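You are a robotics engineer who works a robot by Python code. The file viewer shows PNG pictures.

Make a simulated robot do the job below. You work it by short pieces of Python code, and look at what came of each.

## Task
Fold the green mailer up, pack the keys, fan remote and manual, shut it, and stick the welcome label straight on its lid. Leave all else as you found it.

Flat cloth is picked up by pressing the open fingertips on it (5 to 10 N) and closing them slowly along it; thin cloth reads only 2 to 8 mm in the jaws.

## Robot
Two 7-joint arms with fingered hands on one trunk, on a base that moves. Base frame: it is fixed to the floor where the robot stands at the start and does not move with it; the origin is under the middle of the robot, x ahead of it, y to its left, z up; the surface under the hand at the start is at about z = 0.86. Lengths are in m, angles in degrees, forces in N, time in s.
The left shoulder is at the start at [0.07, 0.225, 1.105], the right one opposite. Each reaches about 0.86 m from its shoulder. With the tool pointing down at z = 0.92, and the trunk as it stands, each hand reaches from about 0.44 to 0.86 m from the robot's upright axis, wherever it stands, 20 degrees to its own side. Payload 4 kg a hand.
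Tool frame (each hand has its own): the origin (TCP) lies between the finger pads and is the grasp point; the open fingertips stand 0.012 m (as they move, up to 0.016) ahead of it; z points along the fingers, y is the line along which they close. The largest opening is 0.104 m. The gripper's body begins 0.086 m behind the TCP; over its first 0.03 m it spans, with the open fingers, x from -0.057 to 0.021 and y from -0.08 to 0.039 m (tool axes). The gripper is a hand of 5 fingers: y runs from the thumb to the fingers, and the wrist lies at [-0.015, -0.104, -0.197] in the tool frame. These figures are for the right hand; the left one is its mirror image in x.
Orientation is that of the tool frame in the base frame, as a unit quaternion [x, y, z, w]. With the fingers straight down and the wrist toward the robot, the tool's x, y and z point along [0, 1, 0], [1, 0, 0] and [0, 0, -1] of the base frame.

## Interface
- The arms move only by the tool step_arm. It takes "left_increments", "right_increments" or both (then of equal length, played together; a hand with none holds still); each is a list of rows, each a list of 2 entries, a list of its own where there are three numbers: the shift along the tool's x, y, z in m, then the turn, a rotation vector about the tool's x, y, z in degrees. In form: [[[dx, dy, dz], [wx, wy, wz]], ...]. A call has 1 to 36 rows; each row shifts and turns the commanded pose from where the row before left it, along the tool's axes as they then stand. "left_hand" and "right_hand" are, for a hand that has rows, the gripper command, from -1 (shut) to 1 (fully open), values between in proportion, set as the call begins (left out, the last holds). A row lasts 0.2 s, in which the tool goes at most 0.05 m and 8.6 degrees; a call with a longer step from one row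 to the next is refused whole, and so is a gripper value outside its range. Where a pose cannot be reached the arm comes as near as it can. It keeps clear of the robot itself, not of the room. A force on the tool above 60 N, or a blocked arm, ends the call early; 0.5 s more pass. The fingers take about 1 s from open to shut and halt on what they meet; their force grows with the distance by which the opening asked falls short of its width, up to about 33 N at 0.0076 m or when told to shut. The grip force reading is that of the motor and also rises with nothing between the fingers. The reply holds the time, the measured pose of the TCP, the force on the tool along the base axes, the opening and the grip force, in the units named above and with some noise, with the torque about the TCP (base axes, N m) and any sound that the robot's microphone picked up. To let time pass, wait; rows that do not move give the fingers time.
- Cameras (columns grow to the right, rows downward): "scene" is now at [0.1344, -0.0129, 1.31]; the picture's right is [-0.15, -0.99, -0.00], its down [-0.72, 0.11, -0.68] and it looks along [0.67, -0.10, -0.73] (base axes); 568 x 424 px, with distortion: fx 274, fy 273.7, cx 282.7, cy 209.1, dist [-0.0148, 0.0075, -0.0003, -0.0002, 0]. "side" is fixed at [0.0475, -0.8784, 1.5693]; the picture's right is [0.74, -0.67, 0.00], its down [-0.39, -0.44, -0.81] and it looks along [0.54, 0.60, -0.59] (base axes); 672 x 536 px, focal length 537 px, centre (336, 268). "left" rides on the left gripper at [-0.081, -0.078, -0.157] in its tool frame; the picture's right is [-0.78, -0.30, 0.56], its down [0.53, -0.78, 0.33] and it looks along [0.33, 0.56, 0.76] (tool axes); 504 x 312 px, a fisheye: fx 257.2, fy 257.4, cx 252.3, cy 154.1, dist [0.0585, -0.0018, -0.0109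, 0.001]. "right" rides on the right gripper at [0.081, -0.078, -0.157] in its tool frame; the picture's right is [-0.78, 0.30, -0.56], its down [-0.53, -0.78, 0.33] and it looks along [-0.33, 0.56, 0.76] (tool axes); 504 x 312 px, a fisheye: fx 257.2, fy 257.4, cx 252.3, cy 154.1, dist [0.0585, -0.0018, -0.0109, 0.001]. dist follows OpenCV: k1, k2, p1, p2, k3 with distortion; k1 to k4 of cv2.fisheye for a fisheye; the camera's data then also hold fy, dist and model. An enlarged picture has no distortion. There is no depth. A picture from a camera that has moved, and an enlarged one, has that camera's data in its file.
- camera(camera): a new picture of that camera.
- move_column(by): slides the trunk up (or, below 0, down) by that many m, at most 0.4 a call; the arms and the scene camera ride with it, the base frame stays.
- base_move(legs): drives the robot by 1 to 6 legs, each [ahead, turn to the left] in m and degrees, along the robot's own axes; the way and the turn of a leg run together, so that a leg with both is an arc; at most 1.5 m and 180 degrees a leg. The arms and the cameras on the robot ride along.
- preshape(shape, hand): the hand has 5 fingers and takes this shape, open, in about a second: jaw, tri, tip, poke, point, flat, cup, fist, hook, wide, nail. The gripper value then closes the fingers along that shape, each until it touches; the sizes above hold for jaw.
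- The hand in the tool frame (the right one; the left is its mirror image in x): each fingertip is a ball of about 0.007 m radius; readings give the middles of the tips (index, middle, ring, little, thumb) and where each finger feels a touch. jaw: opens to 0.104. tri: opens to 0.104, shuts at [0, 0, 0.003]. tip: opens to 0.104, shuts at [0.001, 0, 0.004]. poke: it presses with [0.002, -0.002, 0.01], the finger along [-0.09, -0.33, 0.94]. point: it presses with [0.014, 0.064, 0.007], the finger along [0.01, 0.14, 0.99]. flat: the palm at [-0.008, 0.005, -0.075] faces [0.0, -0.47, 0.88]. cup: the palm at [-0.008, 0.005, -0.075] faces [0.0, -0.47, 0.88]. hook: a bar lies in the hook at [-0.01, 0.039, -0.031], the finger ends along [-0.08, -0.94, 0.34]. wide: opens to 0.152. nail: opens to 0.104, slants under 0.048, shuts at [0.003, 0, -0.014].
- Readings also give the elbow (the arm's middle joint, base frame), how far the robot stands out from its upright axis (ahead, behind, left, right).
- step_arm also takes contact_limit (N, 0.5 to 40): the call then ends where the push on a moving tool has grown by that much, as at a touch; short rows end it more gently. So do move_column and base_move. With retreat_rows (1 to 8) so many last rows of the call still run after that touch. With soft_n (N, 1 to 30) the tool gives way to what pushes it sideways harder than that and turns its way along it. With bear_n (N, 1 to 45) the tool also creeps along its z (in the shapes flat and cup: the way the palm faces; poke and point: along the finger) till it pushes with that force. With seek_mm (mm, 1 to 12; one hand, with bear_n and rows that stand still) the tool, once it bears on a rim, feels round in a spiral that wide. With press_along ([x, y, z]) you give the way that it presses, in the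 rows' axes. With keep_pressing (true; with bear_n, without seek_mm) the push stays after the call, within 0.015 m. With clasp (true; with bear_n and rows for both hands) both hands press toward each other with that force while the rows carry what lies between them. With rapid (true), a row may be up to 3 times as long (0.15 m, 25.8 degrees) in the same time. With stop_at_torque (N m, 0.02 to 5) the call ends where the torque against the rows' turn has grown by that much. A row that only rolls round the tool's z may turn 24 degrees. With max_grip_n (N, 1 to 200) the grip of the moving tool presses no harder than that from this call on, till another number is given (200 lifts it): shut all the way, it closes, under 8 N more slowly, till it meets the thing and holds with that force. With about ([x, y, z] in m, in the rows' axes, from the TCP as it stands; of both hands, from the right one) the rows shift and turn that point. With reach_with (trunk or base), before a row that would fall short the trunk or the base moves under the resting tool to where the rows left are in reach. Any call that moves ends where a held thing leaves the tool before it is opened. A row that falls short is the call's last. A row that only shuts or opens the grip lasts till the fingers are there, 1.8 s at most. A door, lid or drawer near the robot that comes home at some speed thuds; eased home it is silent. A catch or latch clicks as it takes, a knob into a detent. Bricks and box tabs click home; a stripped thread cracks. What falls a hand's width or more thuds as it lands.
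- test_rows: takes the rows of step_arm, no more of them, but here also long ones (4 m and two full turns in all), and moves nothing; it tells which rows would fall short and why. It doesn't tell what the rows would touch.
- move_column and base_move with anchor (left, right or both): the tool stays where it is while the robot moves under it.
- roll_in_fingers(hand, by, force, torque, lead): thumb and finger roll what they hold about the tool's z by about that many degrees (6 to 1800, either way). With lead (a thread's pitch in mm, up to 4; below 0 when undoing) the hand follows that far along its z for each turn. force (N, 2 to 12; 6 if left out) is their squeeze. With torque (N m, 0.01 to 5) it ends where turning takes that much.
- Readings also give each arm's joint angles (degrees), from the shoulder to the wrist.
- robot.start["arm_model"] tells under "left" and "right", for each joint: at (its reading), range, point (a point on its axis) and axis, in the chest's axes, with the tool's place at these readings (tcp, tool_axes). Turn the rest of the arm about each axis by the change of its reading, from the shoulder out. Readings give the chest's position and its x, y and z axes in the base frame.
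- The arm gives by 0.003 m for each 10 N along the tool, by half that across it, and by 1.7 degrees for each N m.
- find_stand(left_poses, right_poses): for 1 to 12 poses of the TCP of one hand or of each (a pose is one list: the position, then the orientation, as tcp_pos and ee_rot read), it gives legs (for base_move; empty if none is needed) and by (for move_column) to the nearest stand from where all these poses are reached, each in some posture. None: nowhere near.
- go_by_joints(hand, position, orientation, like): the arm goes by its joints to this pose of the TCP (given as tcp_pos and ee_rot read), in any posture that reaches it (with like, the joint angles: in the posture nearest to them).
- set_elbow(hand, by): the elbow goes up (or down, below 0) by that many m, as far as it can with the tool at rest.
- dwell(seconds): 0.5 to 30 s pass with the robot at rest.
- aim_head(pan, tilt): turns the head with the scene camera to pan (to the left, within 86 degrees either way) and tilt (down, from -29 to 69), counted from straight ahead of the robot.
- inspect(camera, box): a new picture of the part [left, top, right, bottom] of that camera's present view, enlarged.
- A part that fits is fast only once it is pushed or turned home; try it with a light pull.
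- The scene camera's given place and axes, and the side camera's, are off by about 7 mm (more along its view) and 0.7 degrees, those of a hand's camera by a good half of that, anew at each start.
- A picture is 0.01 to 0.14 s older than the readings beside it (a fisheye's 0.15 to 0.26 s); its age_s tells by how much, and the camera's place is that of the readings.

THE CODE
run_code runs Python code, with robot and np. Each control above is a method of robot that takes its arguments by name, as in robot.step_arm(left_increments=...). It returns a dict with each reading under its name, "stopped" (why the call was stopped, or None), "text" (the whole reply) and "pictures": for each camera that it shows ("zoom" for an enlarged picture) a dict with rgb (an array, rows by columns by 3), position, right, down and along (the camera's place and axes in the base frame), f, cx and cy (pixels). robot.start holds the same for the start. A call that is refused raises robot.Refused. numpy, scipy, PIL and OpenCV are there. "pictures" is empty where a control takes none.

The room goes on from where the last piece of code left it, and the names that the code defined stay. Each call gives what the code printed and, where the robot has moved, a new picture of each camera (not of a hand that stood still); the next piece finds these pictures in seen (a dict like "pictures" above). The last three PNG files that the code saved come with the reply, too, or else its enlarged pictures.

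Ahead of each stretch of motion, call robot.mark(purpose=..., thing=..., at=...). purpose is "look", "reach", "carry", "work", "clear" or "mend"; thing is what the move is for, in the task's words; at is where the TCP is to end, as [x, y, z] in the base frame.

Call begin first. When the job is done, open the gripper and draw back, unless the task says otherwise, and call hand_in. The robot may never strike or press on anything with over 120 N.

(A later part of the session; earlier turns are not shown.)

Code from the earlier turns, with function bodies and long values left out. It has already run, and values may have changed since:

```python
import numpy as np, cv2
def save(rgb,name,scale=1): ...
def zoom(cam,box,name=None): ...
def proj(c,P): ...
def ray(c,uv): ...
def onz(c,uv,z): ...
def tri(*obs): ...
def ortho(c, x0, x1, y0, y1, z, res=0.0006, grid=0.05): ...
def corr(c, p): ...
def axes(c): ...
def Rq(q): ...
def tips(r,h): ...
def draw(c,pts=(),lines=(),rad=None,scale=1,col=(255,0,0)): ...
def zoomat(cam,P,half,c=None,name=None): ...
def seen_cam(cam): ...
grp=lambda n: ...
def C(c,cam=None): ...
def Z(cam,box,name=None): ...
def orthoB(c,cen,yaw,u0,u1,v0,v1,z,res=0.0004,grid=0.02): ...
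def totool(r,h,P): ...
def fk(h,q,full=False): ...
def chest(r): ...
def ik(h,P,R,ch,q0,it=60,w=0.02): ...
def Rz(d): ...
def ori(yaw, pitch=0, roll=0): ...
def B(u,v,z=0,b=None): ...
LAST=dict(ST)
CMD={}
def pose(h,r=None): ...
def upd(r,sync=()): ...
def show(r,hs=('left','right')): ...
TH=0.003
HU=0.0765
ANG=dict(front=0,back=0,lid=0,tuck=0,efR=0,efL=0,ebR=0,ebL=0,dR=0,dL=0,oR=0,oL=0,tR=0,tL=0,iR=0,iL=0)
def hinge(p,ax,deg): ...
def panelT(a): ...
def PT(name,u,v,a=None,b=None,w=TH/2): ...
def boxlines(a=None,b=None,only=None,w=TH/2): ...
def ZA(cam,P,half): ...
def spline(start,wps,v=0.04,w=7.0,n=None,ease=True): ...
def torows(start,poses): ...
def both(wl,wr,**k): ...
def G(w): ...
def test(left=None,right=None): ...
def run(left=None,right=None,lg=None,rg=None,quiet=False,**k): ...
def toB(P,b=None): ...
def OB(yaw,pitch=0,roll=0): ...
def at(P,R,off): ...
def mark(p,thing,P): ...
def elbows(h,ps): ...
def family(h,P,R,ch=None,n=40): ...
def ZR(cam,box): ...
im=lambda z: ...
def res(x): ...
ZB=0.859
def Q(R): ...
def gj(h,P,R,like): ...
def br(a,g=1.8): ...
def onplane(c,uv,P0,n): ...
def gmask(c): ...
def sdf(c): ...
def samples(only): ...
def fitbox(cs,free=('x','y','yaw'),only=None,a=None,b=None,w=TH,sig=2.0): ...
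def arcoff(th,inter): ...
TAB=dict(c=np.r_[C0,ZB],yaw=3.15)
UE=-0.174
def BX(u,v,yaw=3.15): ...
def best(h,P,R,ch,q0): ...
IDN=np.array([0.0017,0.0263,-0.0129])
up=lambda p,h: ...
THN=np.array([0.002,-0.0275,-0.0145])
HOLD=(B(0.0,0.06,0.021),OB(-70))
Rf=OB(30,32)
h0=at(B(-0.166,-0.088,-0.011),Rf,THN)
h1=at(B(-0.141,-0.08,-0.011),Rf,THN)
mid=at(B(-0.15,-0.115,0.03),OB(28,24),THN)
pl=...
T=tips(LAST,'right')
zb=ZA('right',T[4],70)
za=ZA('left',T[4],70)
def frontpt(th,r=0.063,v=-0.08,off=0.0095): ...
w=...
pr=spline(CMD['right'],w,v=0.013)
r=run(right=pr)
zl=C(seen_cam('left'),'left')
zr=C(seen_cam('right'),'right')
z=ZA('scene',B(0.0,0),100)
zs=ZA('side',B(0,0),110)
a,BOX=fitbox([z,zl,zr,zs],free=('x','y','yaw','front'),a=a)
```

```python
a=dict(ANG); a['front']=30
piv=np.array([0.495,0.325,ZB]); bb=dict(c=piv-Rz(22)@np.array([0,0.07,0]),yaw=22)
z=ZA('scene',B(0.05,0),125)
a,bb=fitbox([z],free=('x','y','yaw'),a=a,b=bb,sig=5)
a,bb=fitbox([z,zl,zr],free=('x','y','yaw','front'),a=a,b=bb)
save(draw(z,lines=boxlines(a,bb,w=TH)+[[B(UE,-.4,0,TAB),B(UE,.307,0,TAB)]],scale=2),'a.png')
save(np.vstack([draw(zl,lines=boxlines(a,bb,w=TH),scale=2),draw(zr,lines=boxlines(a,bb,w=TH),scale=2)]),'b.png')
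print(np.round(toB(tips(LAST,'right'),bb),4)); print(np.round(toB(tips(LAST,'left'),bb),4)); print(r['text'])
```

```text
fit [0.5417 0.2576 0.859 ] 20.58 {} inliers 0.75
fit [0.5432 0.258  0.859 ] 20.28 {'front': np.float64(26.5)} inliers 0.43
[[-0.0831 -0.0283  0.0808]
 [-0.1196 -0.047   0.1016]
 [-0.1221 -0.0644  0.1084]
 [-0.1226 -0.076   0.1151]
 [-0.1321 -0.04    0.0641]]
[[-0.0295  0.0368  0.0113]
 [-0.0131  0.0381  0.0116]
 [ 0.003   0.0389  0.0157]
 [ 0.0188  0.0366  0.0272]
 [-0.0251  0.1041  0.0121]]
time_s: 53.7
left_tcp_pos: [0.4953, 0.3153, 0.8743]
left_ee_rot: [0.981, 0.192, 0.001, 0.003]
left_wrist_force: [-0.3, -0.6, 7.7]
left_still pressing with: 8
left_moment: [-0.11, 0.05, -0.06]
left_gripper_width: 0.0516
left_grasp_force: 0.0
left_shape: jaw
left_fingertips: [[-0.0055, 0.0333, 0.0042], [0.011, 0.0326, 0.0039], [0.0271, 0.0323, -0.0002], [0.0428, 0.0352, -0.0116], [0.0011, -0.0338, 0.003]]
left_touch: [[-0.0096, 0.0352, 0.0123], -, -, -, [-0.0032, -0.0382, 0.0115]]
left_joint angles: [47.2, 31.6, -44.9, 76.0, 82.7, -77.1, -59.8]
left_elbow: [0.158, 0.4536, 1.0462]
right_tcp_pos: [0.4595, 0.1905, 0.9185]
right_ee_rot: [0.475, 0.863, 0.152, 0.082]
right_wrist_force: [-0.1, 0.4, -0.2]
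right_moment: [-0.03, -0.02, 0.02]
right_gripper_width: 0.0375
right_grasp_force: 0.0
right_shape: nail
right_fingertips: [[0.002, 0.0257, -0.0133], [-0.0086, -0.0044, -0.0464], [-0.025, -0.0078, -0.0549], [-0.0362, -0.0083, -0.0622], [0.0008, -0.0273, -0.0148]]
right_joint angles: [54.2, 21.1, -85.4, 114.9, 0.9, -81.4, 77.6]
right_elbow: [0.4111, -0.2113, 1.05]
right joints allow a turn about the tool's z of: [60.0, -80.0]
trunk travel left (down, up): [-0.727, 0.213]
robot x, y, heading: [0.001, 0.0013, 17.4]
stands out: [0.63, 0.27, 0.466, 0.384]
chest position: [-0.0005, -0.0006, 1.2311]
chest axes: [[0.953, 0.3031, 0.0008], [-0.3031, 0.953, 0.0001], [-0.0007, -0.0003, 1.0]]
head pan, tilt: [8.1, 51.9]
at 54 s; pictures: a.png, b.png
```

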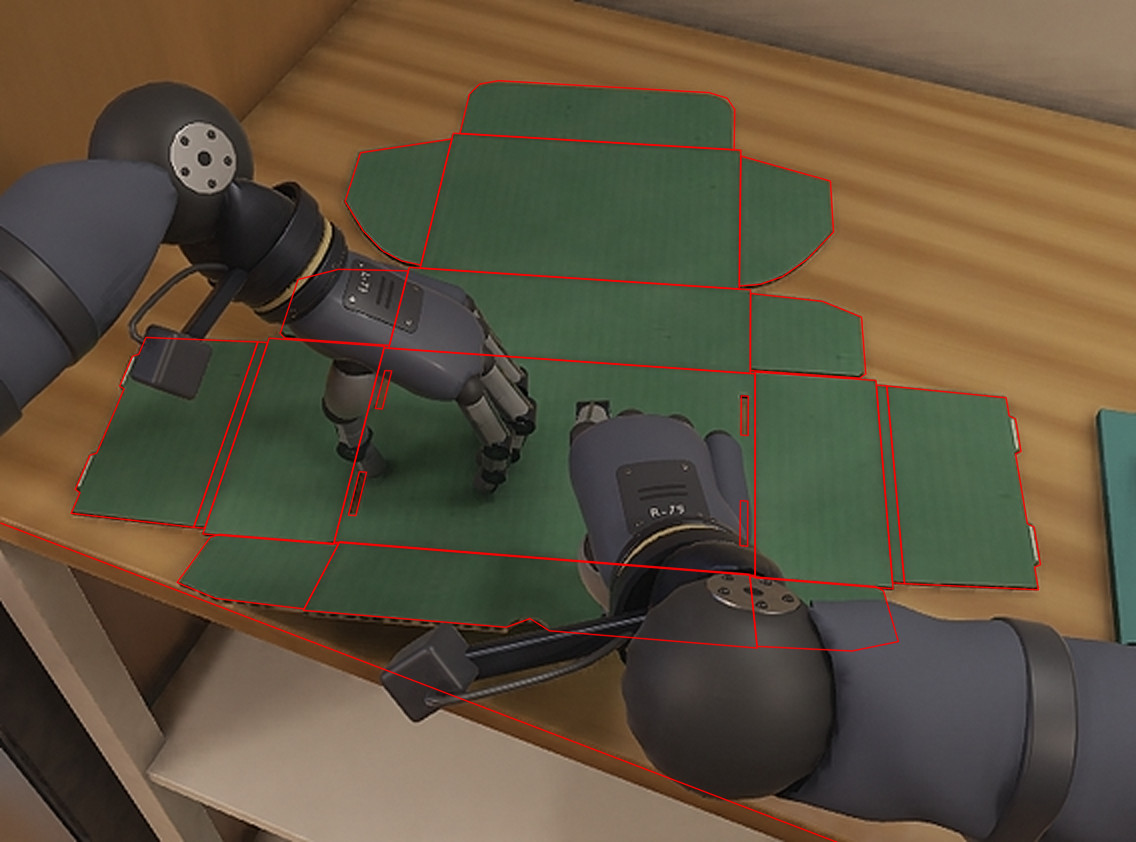

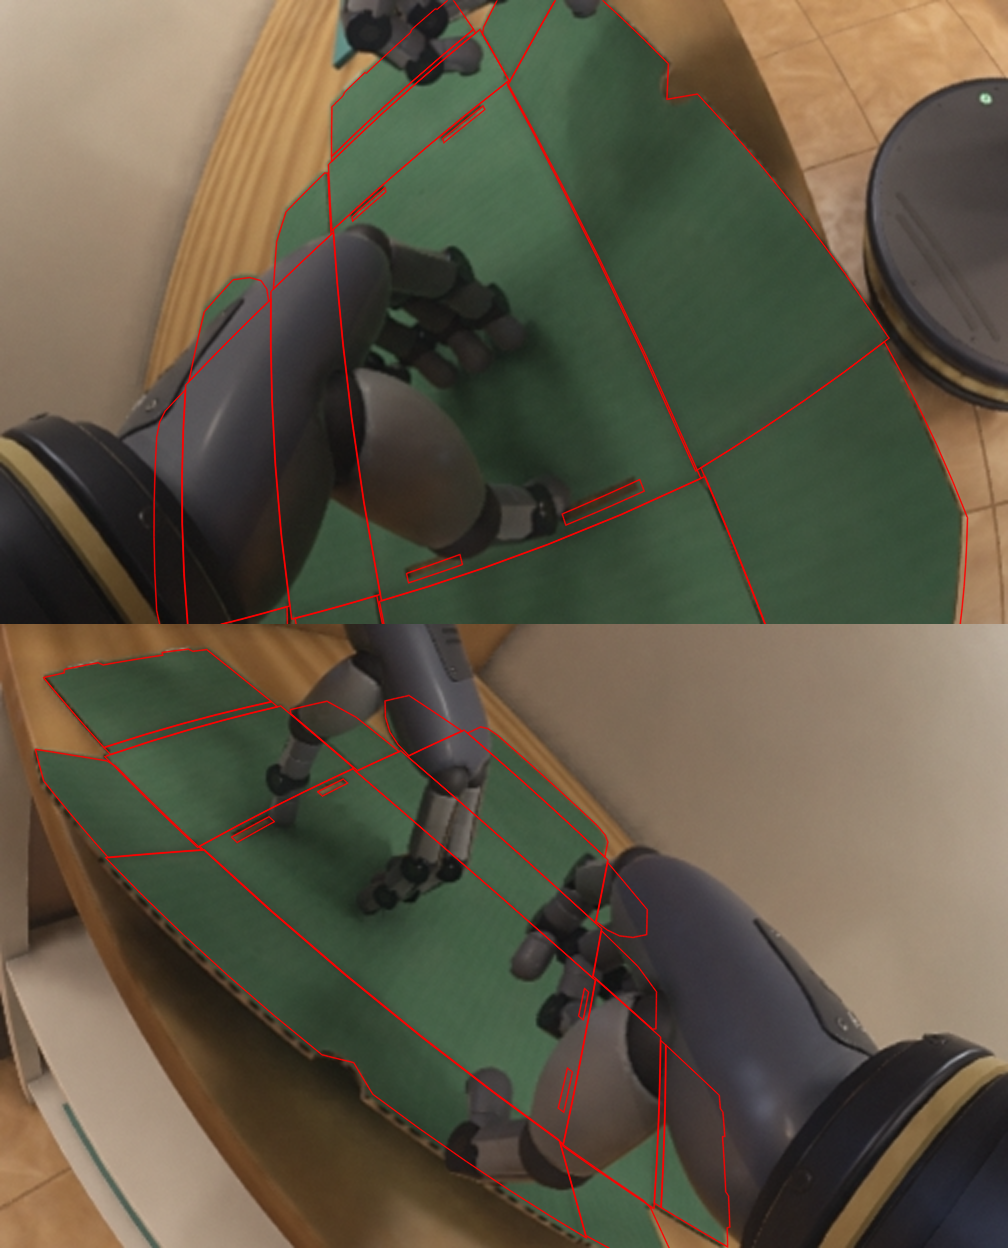

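```python
BOX=bb; ANG['front']=26.5
CMD['right']=pose('right')
Pm,Rm=pose('left'); CMD['left']=(Pm-[0,0,0.0025],Rm)
HOLD=(B(0.012,0.05,0.021),OB(-82))
Rf=OB(14,30)
h0=at(frontpt(23,0.089,-0.055),Rf,THN)
pl,pr=both([(Pm+[0,0,0.012],Rm),up(HOLD,0.006),HOLD],[at(B(-0.165,-0.05,0.058),OB(14,26),THN),h0],v=0.02)
print(len(pl)); test(pl,pr)
mark('mend','green mailer',h0[0])
r=run(left=pl,right=pr,quiet=True); CMD['left']=pose('left'); print(np.round(toB(CMD['left'][0]),4))
r=run(left=[CMD['left']]*5,bear_n=22,keep_pressing=True)
T=tips(LAST,'right'); print(np.round(toB(T),4))
def views(P=None,half=110,side=True):
    P=B(0.03,0,0.03) if P is None else P
    v=[ZA('scene',P,half),C(seen_cam('left'),'left'),C(seen_cam('right'),'right')]
    if side: v.append(ZA('side',P,half))
    return v
def sheet(v,a=None,b=None,w=TH,name='a.png',pts=()):
    ims=[draw(c,pts,lines=boxlines(a,b,w=w),rad=.008) for c in v]
    ims=[cv2.resize(i,(672,int(i.shape[0]*672/i.shape[1])),interpolation=cv2.INTER_CUBIC) for i in ims]
    pad=lambda i,h:np.pad(i,((0,h-i.shape[0]),(0,0),(0,0)))
    top=[ims[0],ims[3] if len(ims)>3 else ims[0]*0]; h=max(i.shape[0] for i in top)
    save(np.vstack([np.hstack([pad(i,h) for i in top]),np.hstack(ims[1:3])]),name)
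v=views(); a,BOX=fitbox(v[:3],free=('x','y','yaw','front')); sheet(v,a)
```

```text
5
every row is in reach
left fingertips at the last pose, as now bent (base frame): [[0.547, 0.279, 0.875], [0.561, 0.288, 0.875], [0.576, 0.295, 0.879], [0.591, 0.3, 0.891], [0.521, 0.341, 0.876]]
right fingertips at the last pose, as now bent (base frame): [[0.45, 0.175, 0.912], [0.42, 0.142, 0.927], [0.424, 0.125, 0.932], [0.426, 0.113, 0.938], [0.411, 0.148, 0.887]]
[0.0128 0.0525 0.0205]
left err mm [-0.6 -0.9 -4.2] deg 0.5 box [0.012  0.0518 0.0163]
t 56.6 stopped: None
   left_tcp_pos: [0.5365, 0.3108, 0.8753]
   left_ee_rot: [0.97, 0.244, 0.005, -0.001]
   left_wrist_force: [-1.7, 1.1, 20.2]
   left_mean force: [-0.84, 0.48, 13.4]
   left_still pressing with: 22
   left_moment: [0.01, 0.17, -0.01]
   left_gripper_width: 0.0495
   left_grasp_force: 0.1
   left_fingertips: [[-0.0061, 0.0306, 0.004], [0.011, 0.0326, 0.0039], [0.0271, 0.0323, -0.0002], [0.0428, 0.0352, -0.0116], [0.0008, -0.0333, 0.0028]]
   left_touch: [[-0.0098, 0.0322, 0.0124], [0.0069, 0.0314, 0.0116], -, -, [-0.0046, -0.0366, 0.0114]]
   left_joint angles: [51.0, 25.9, -45.5, 67.1, 78.9, -74.1, -57.1]
   left_elbow: [0.1895, 0.4361, 1.0528]
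   left joints allow a turn about the tool's z of: [50.0, -180.0]
[[-0.1194 -0.0455  0.0529]
 [-0.1581 -0.0661  0.0665]
 [-0.1612 -0.0837  0.0722]
 [-0.1624 -0.0955  0.0783]
 [-0.1643 -0.058   0.0277]]
fit [0.5443 0.2582 0.859 ] 20.25 {'front': np.float64(25.3)} inliers 0.41
at 57 s; pictures: scene, right, left, side, a.png
```

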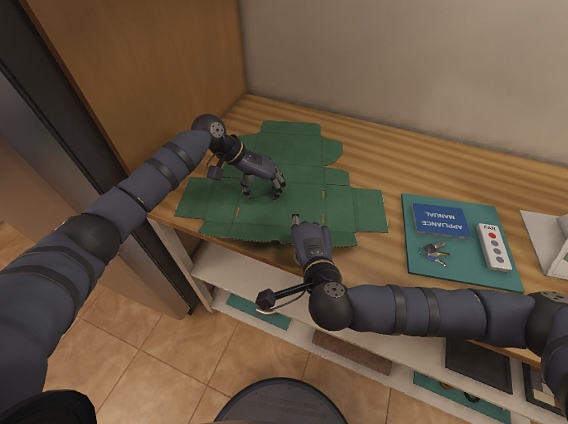

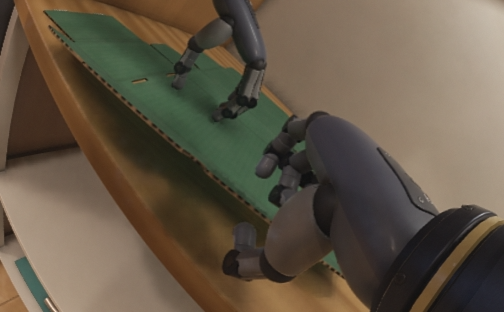

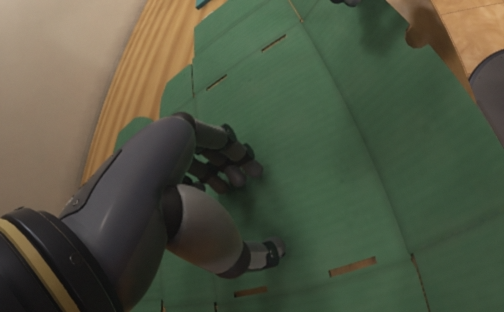

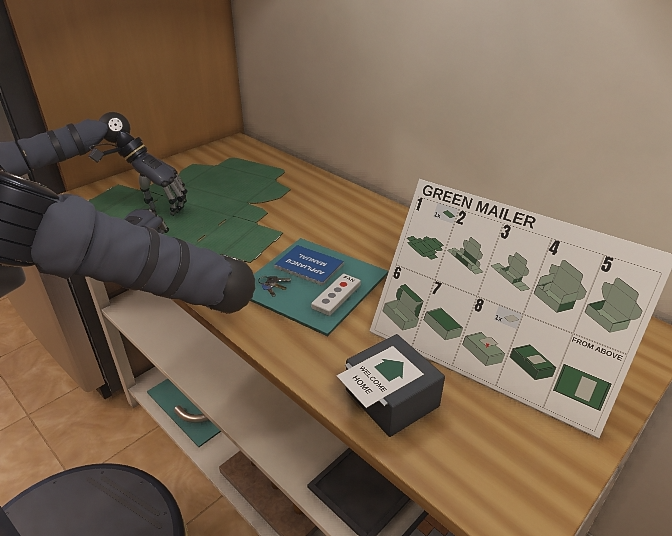

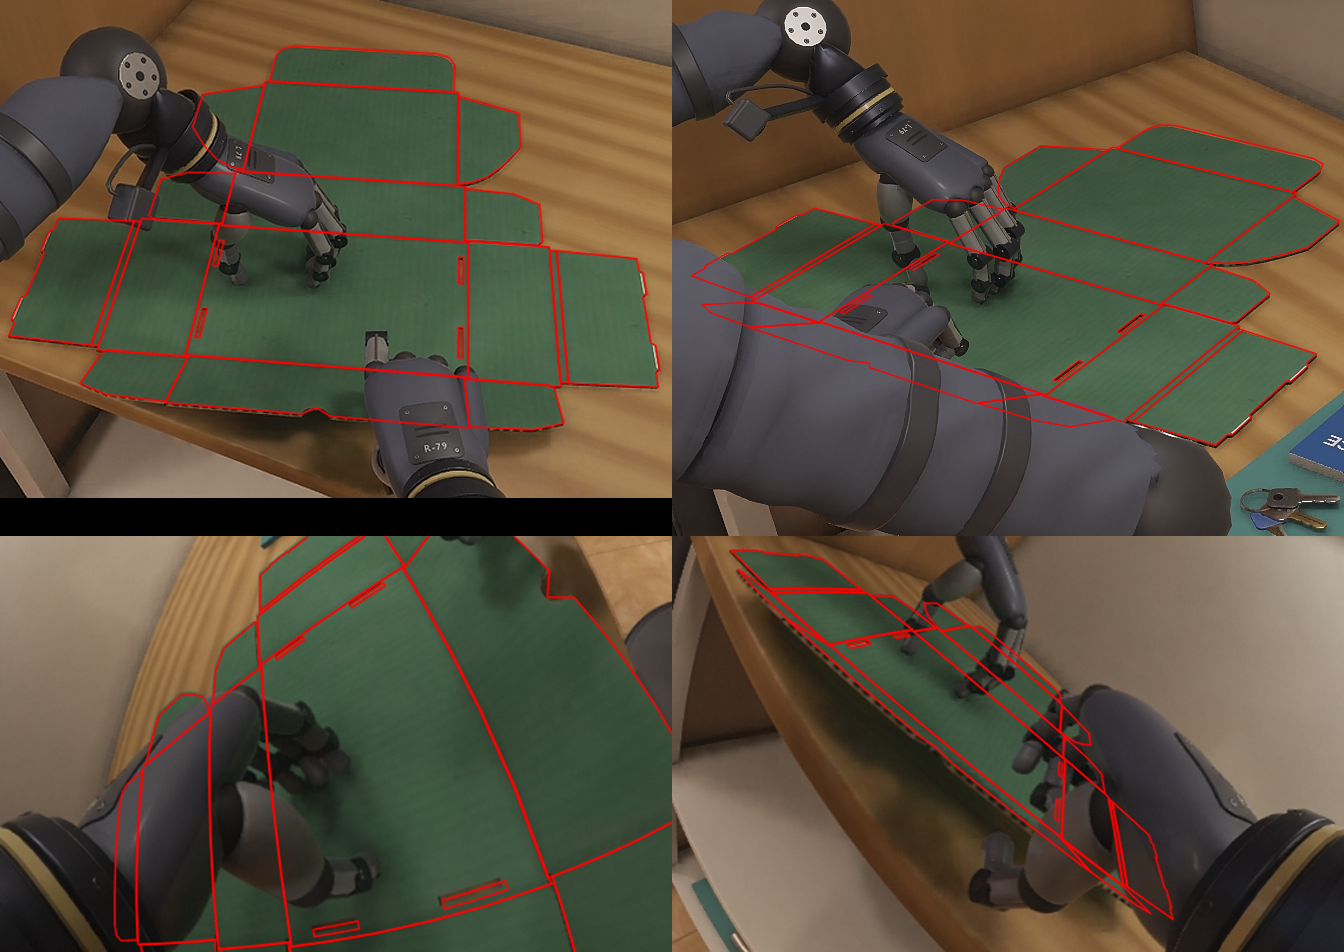

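```python
CMD['right']=pose('right')
w=[at(frontpt(22.5,0.075,-0.052),OB(14,30),THN),at(frontpt(24,0.062,-0.05),OB(14,30),THN)]+[at(frontpt(th,0.061,-0.05),OB(14,30-10*(th-25)/60),THN) for th in(35,48,60,73,85)]
pr=spline(CMD['right'],w,v=0.011); pr+=[pr[-1]]*2
mark('work','green mailer',w[-1][0])
r=run(right=pr); print(LAST['left_wrist_force'])
ANG['front']=85
v=views(); a,BOX=fitbox(v[:3],free=('x','y','yaw','front')); sheet(v,a)
```

```text
right err mm [-0.6  0.8  1.2] deg 0.4 box [-0.0612 -0.0435  0.0584]
t 59.5 stopped: None
   right_tcp_pos: [0.502, 0.1962, 0.9174]
   right_ee_rot: [0.461, 0.87, 0.156, 0.079]
   right_wrist_force: [-3.6, -1.8, -1.7]
   right_mean force: [-3.56, -1.87, -2.17]
   right_moment: [0.04, -0.03, -0.02]
   right_gripper_width: 0.0377
   right_grasp_force: 0.1
   right_fingertips: [[0.002, 0.0257, -0.0133], [-0.0086, -0.0044, -0.0464], [-0.025, -0.0078, -0.0549], [-0.0362, -0.0083, -0.0622], [0.0015, -0.0274, -0.0149]]
   right_touch: [-, -, -, -, [-0.0019, -0.0211, -0.0069]]
   right_joint angles: [58.5, 22.8, -86.1, 108.4, 5.1, -71.9, 77.1]
   right_elbow: [0.4242, -0.2167, 1.0694]
   right joints allow a turn about the tool's z of: [70.0, -70.0]
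[0.0, 1.4, 21.6]
fit [0.5442 0.2582 0.859 ] 20.26 {'front': np.float64(84.9)} inliers 0.29
at 60 s; pictures: scene, right, side, a.png
```

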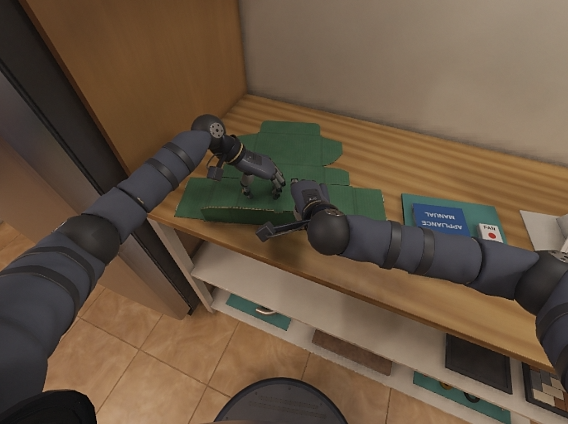

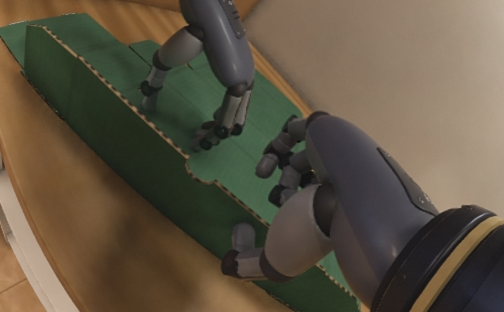

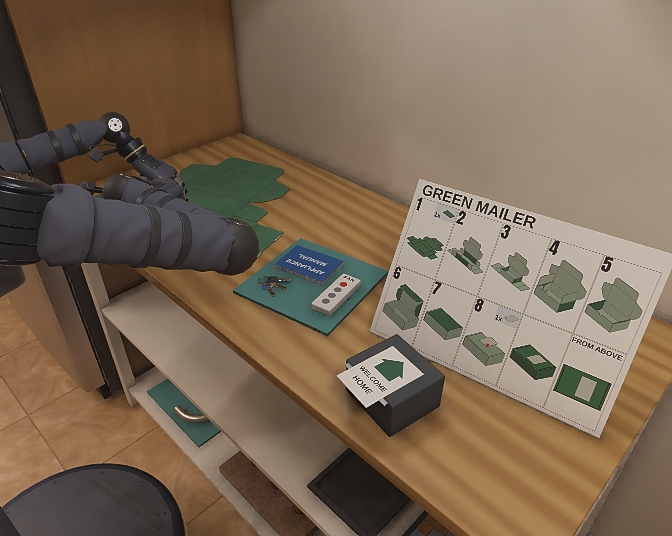

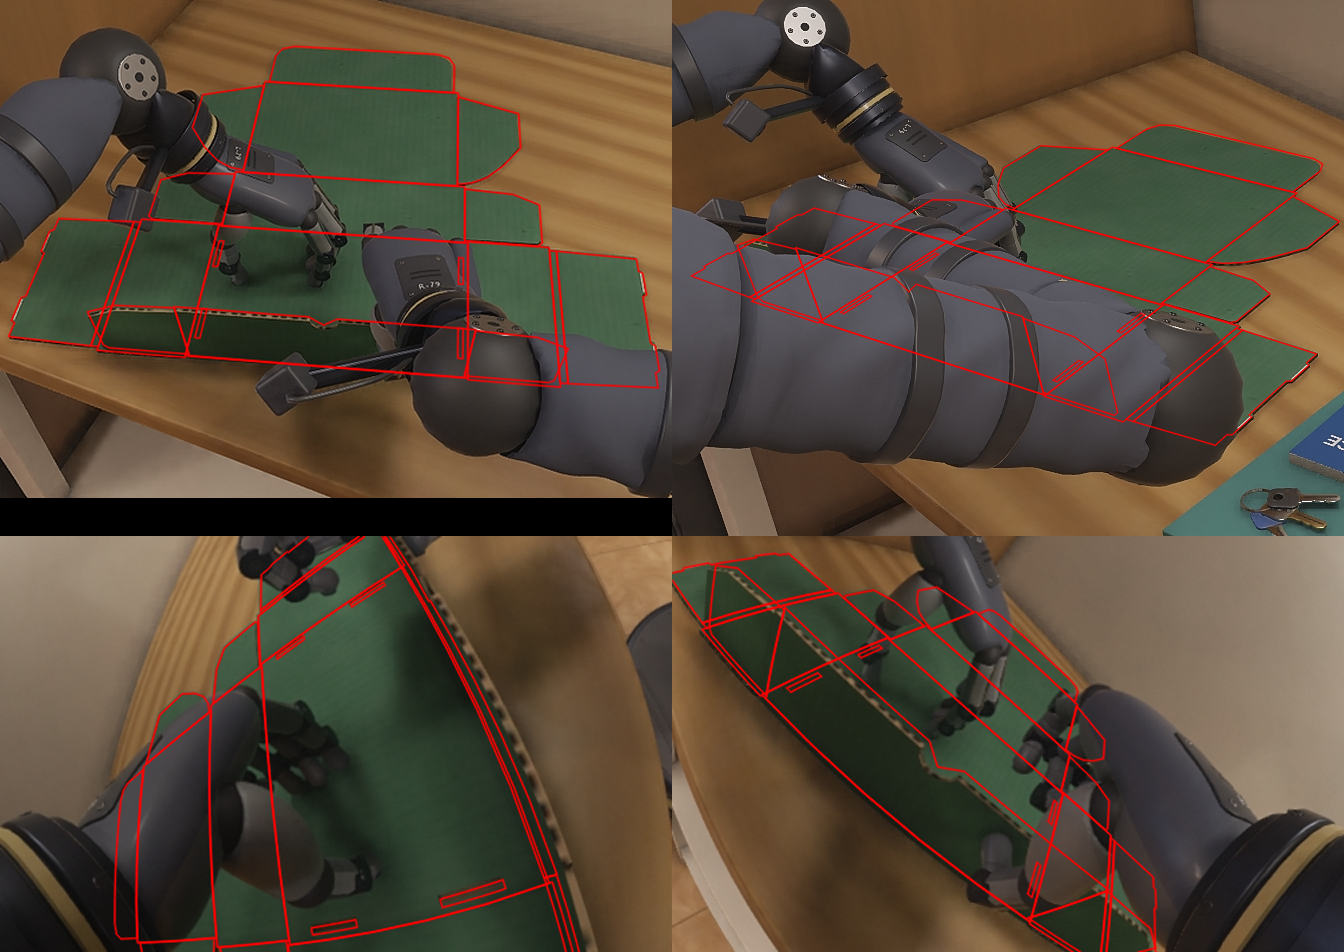

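```python
w=[at(frontpt(th,0.061,-0.05),OB(14,20-8*(th-85)/37),THN) for th in(97,110,123)]
pr=spline(CMD['right'],w,v=0.011); pr+=[pr[-1]]*2
r=run(right=pr); print(LAST['left_wrist_force'])
ANG['front']=121
v=views(); sheet(v,name='b.png')
w=[at(frontpt(th,0.060,-0.052),OB(14,12),THN) for th in(108,92,76)]
pr=spline(CMD['right'],w,v=0.014); pr+=[pr[-1]]*2
r=run(right=pr)
ANG['front']=88
v=views(); sheet(v)
```

```text
right err mm [0.8 1.  4.5] deg 0.4 box [-0.0207 -0.044   0.0538]
t 61.3 stopped: None
   right_tcp_pos: [0.54, 0.2098, 0.9128]
   right_ee_rot: [0.465, 0.879, 0.094, 0.048]
   right_wrist_force: [-2.2, -1.9, 0.3]
   right_mean force: [-2.68, -1.09, 0.74]
   right_moment: [0.01, -0.01, -0.03]
   right_gripper_width: 0.0377
   right_grasp_force: 0.1
   right_fingertips: [[0.002, 0.0257, -0.0133], [-0.0086, -0.0044, -0.0464], [-0.025, -0.0078, -0.0549], [-0.0362, -0.0083, -0.0622], [0.0025, -0.0257, -0.0151]]
   right_touch: [-, -, -, -, [-0.0011, -0.02, -0.0077]]
   right_joint angles: [62.5, 19.3, -83.2, 96.9, 19.5, -67.5, 68.5]
   right_elbow: [0.434, -0.1931, 1.0878]
   right joints allow a turn about the tool's z of: [140.0, -50.0]
[0.3, 0.9, 22.2]
right err mm [0.8 1.9 1.6] deg 0.1 box [-0.0693 -0.0452  0.0506]
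t 64.1 stopped: None
   right_tcp_pos: [0.4948, 0.1918, 0.9096]
   right_ee_rot: [0.465, 0.879, 0.093, 0.049]
   right_wrist_force: [-1.4, -0.8, -0.9]
   right_mean force: [-0.6, -0.59, 0.13]
   right_moment: [0.01, 0.0, 0.02]
   right_gripper_width: 0.0379
   right_grasp_force: 0.0
   right_fingertips: [[0.002, 0.0257, -0.0133], [-0.0086, -0.0044, -0.0464], [-0.025, -0.0078, -0.0549], [-0.0362, -0.0083, -0.0622], [0.0025, -0.027, -0.0148]]
   right_touch: [-, -, -, -, [0.001, -0.0211, -0.015]]
   right_joint angles: [60.5, 21.7, -84.8, 106.6, 16.0, -73.8, 72.7]
   right_elbow: [0.4273, -0.2097, 1.0775]
   right joints allow a turn about the tool's z of: [110.0, -60.0]
at 64 s; pictures: scene, right, side, b.png, a.png
```

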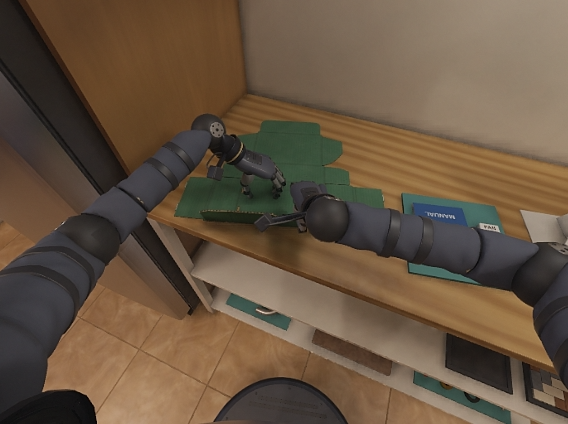

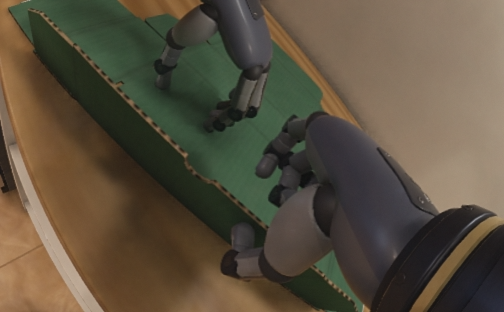

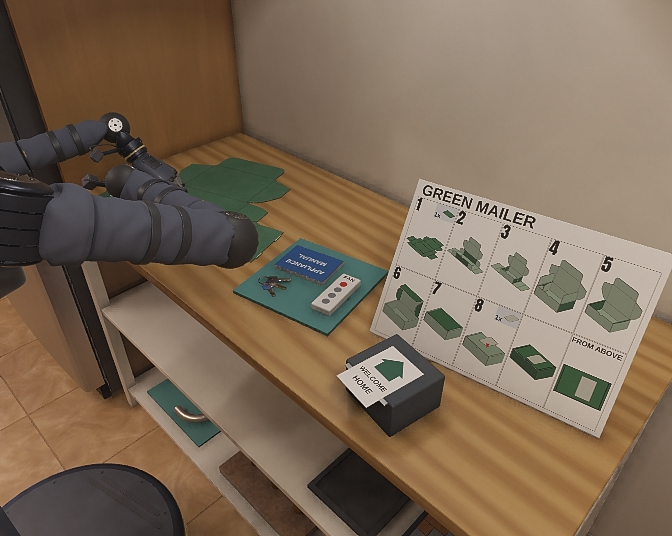

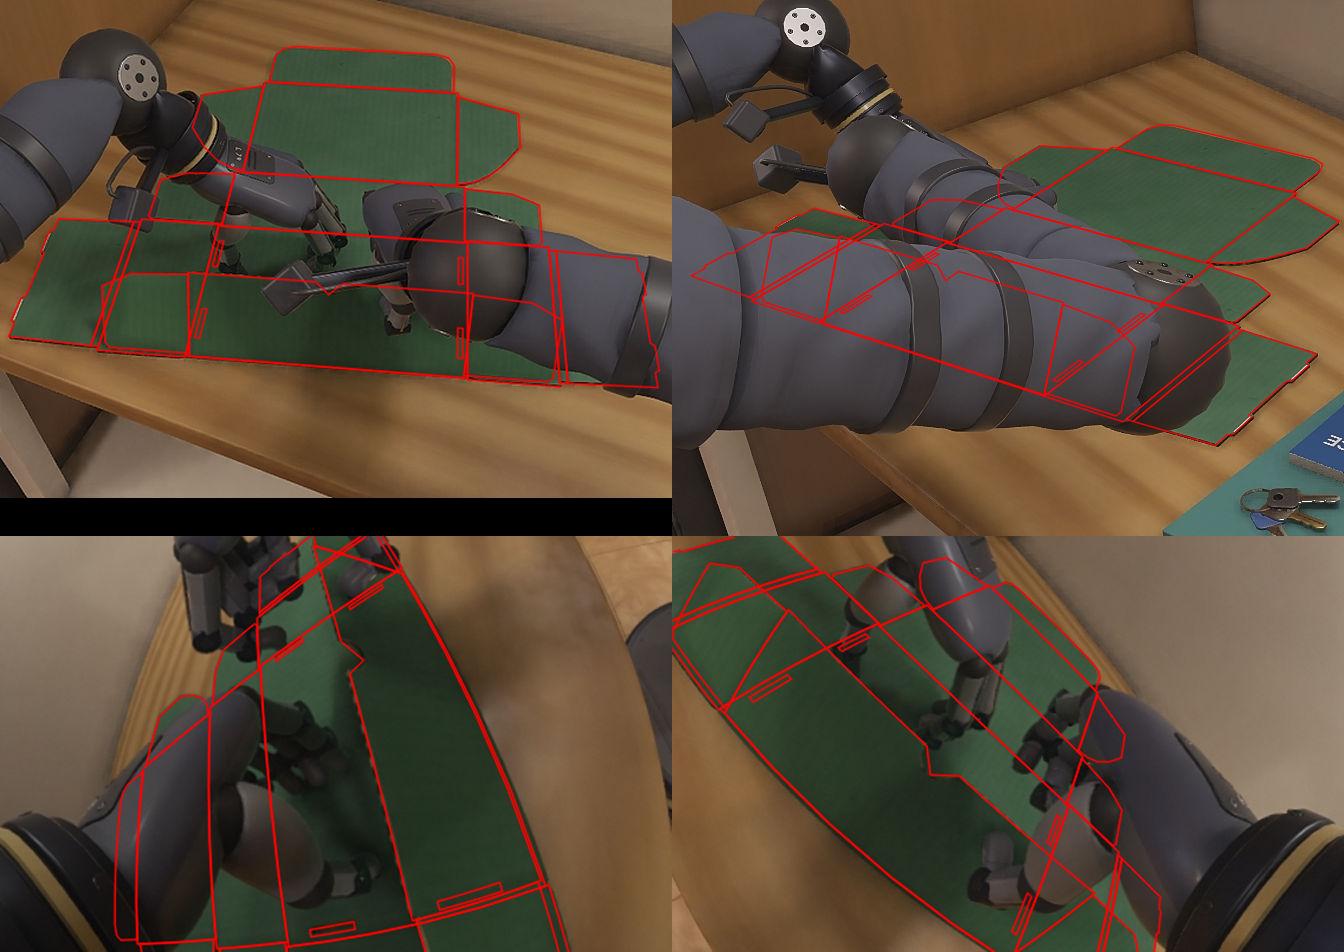

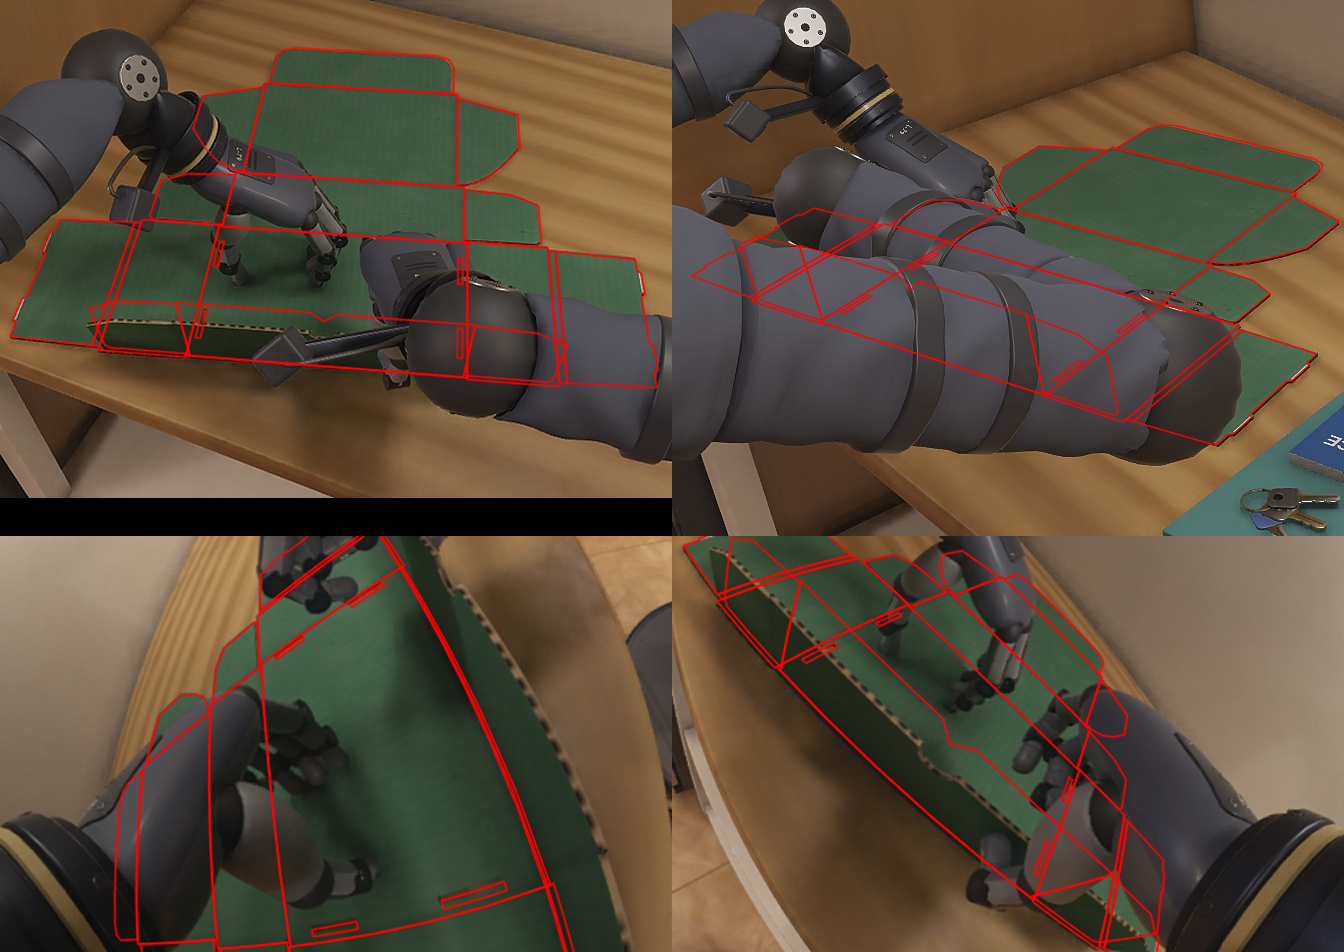

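```python
print(np.round(toB(tips(LAST,'left')),4))
CMD['right']=pose('right')
w=[at(frontpt(th,0.059,-0.052),OB(14,12-6*(th-76)/84),THN) for th in(92,108,124,138,150,160)]
pr=spline(CMD['right'],w,v=0.015); pr+=[pr[-1]]*3
r=run(right=pr); print(LAST['left_wrist_force'])
ANG['front']=157
v=views(); sheet(v)
r=upd(robot.dwell(seconds=1.0)); print(r['right_mean force'] if 'right_mean force' in r else r['text'])
```

```text
[[0.0096 0.0191 0.0114]
 [0.0263 0.0206 0.011 ]
 [0.0421 0.0232 0.0153]
 [0.058  0.0225 0.0269]
 [0.0058 0.0845 0.0115]]
right err mm [-5.7 -1.1 11.4] deg 0.3 box [-0.0015 -0.0461  0.0305]
t 66.8 stopped: None
   right_tcp_pos: [0.5587, 0.2145, 0.8895]
   right_ee_rot: [0.467, 0.883, 0.048, 0.022]
   right_wrist_force: [-13.8, -9.6, 21.4]
   right_mean force: [-14.45, -9.15, 21.4]
   right_moment: [-0.23, 0.29, -0.03]
   right_gripper_width: 0.0395
   right_grasp_force: 0.0
   right_fingertips: [[0.002, 0.0257, -0.0133], [-0.0086, -0.0044, -0.0464], [-0.025, -0.0078, -0.0549], [-0.0362, -0.0083, -0.0622], [0.0023, -0.0273, -0.0162]]
   right_touch: [-, -, -, -, [-0.001, -0.0209, -0.0091]]
   right_joint angles: [63.6, 16.1, -82.8, 86.1, 28.2, -63.5, 62.0]
   right_elbow: [0.4332, -0.1776, 1.0914]
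   right joints allow a turn about the tool's z of: [90.0, -110.0]
[5.0, 3.8, 20.2]
[-13.85, -9.19, 21.52]
at 68 s; pictures: scene, right, side, a.png
```

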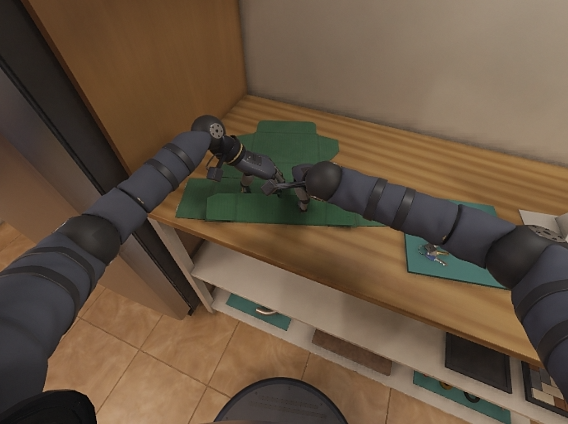

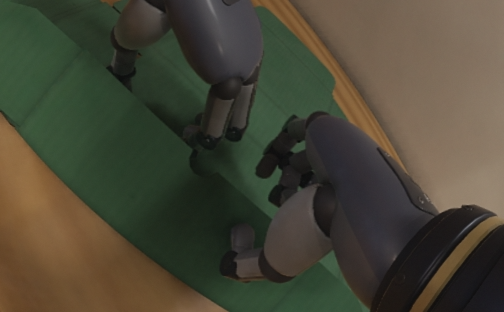

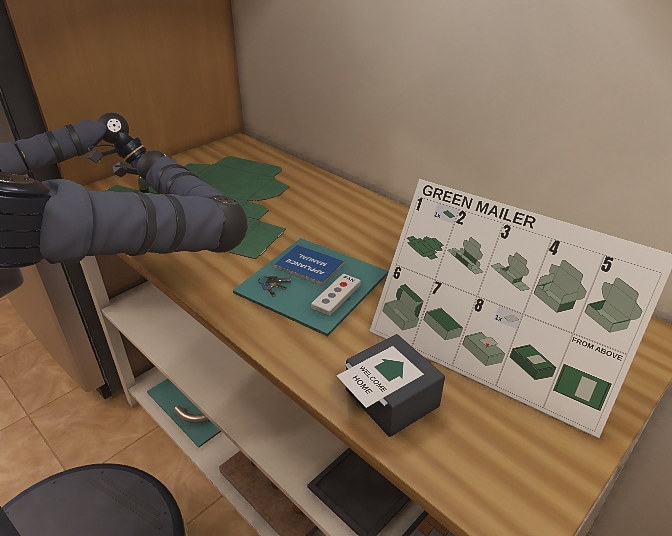

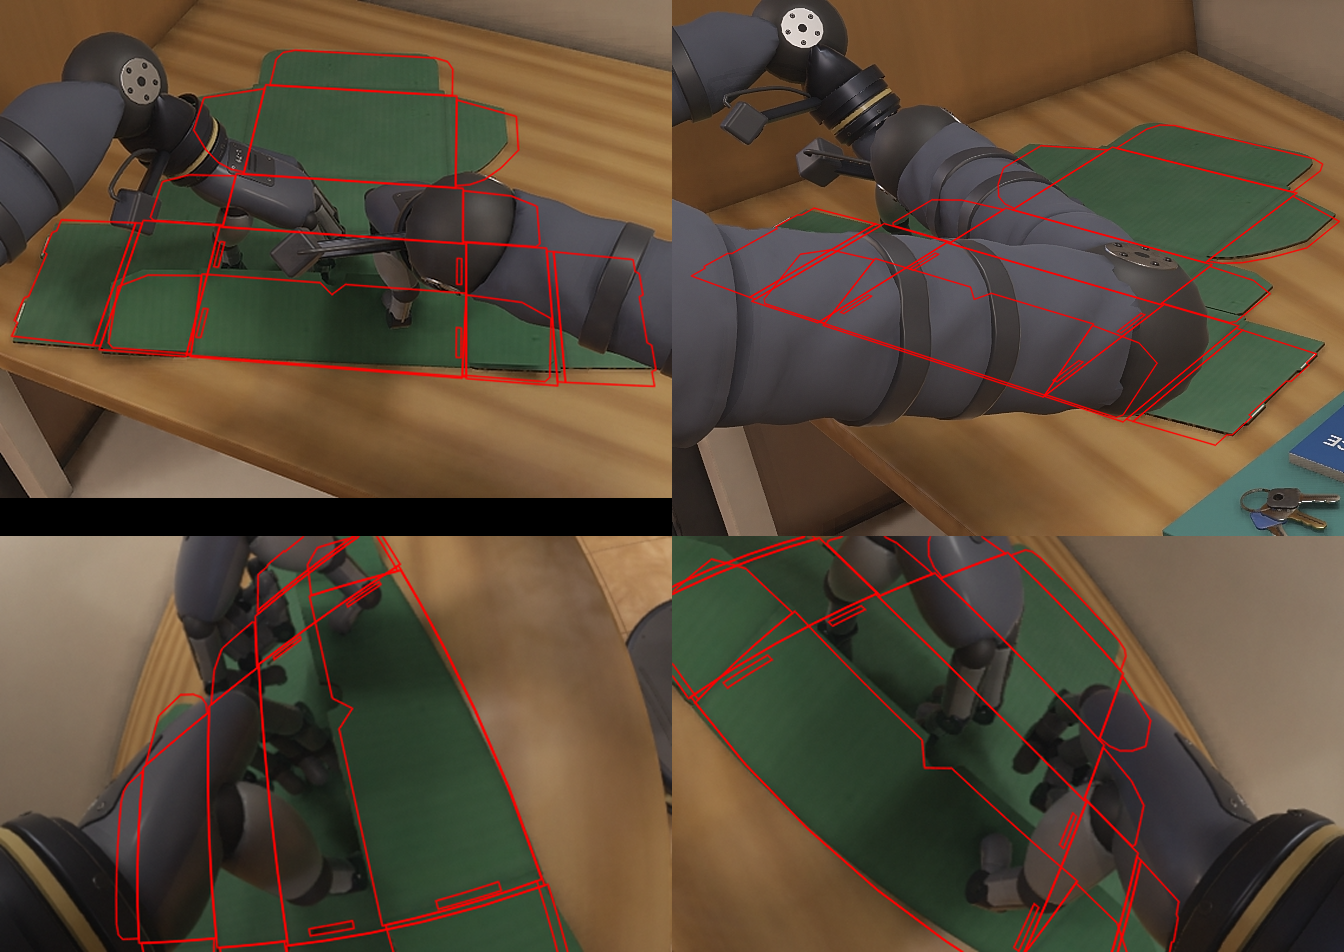

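```python
print(LAST.get('left_touch'),LAST['left_fingertips'])
_,BOX=fitbox(v[:1]+v[3:],only=['tuck','dL','dR','ebL','ebR','iL','iR'],sig=3)
print('thumb',np.round(toB(tips(LAST,'right')[4]),4))
t=toB(tips(LAST,'right')[4]); du_,dz_=t[0]+HU,t[2]-TH/2; print('angle from thumb',180-np.degrees(np.arctan2(dz_,du_)-np.arcsin(0.0095/np.hypot(du_,dz_))))
ANG['front']=145; sheet(v,name='b.png')
CMD['right']=(CMD['right'][0],CMD['right'][1])
w=[at(frontpt(th,0.059,-0.052),OB(12,10),THN) for th in(130,110,92,76)]
pr=spline(pose('right'),w,v=0.015); pr+=[pr[-1]]*3
r=run(right=pr)
ANG['front']=80
v=views(); sheet(v)
print('thumb',np.round(toB(tips(LAST,'right')[4]),4))
```

```text
[[-0.0096, 0.0328, 0.0117], None, None, None, [-0.0064, -0.0348, 0.011]] [[-0.0055, 0.0318, 0.004], [0.0106, 0.0317, 0.0041], [0.0271, 0.0323, -0.0002], [0.0428, 0.0352, -0.0116], [-0.0025, -0.0314, 0.0029]]
fit [0.5486 0.2599 0.859 ] 22.71 {} inliers 0.64
thumb [-0.0379 -0.0497  0.0423]
angle from thumb 143.20539149983924
right err mm [6.8 2.2 3.4] deg 0.9 box [-0.0635 -0.0484  0.0503]
t 70.3 stopped: None
   right_tcp_pos: [0.5087, 0.1907, 0.9093]
   right_ee_rot: [0.462, 0.882, 0.083, 0.046]
   right_wrist_force: [2.6, -1.2, 24.7]
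   right_mean force: [2.22, -0.54, 22.1]
   right_moment: [-0.28, 0.09, 0.03]
   right_gripper_width: 0.0381
   right_grasp_force: 0.0
   right_fingertips: [[0.002, 0.0257, -0.0133], [-0.0078, -0.0046, -0.0505], [-0.025, -0.0078, -0.0549], [-0.0362, -0.0083, -0.0622], [0.0018, -0.0275, -0.0149]]
   right_touch: [-, [-0.0091, -0.0008, -0.0267], -, -, -]
   right_joint angles: [62.1, 21.8, -84.8, 103.3, 19.4, -71.1, 70.6]
   right_elbow: [0.4323, -0.2079, 1.0899]
   right joints allow a turn about the tool's z of: [70.0, -50.0]
thumb [-0.0931 -0.0528  0.0597]
at 71 s; pictures: scene, right, side, b.png, a.png
```

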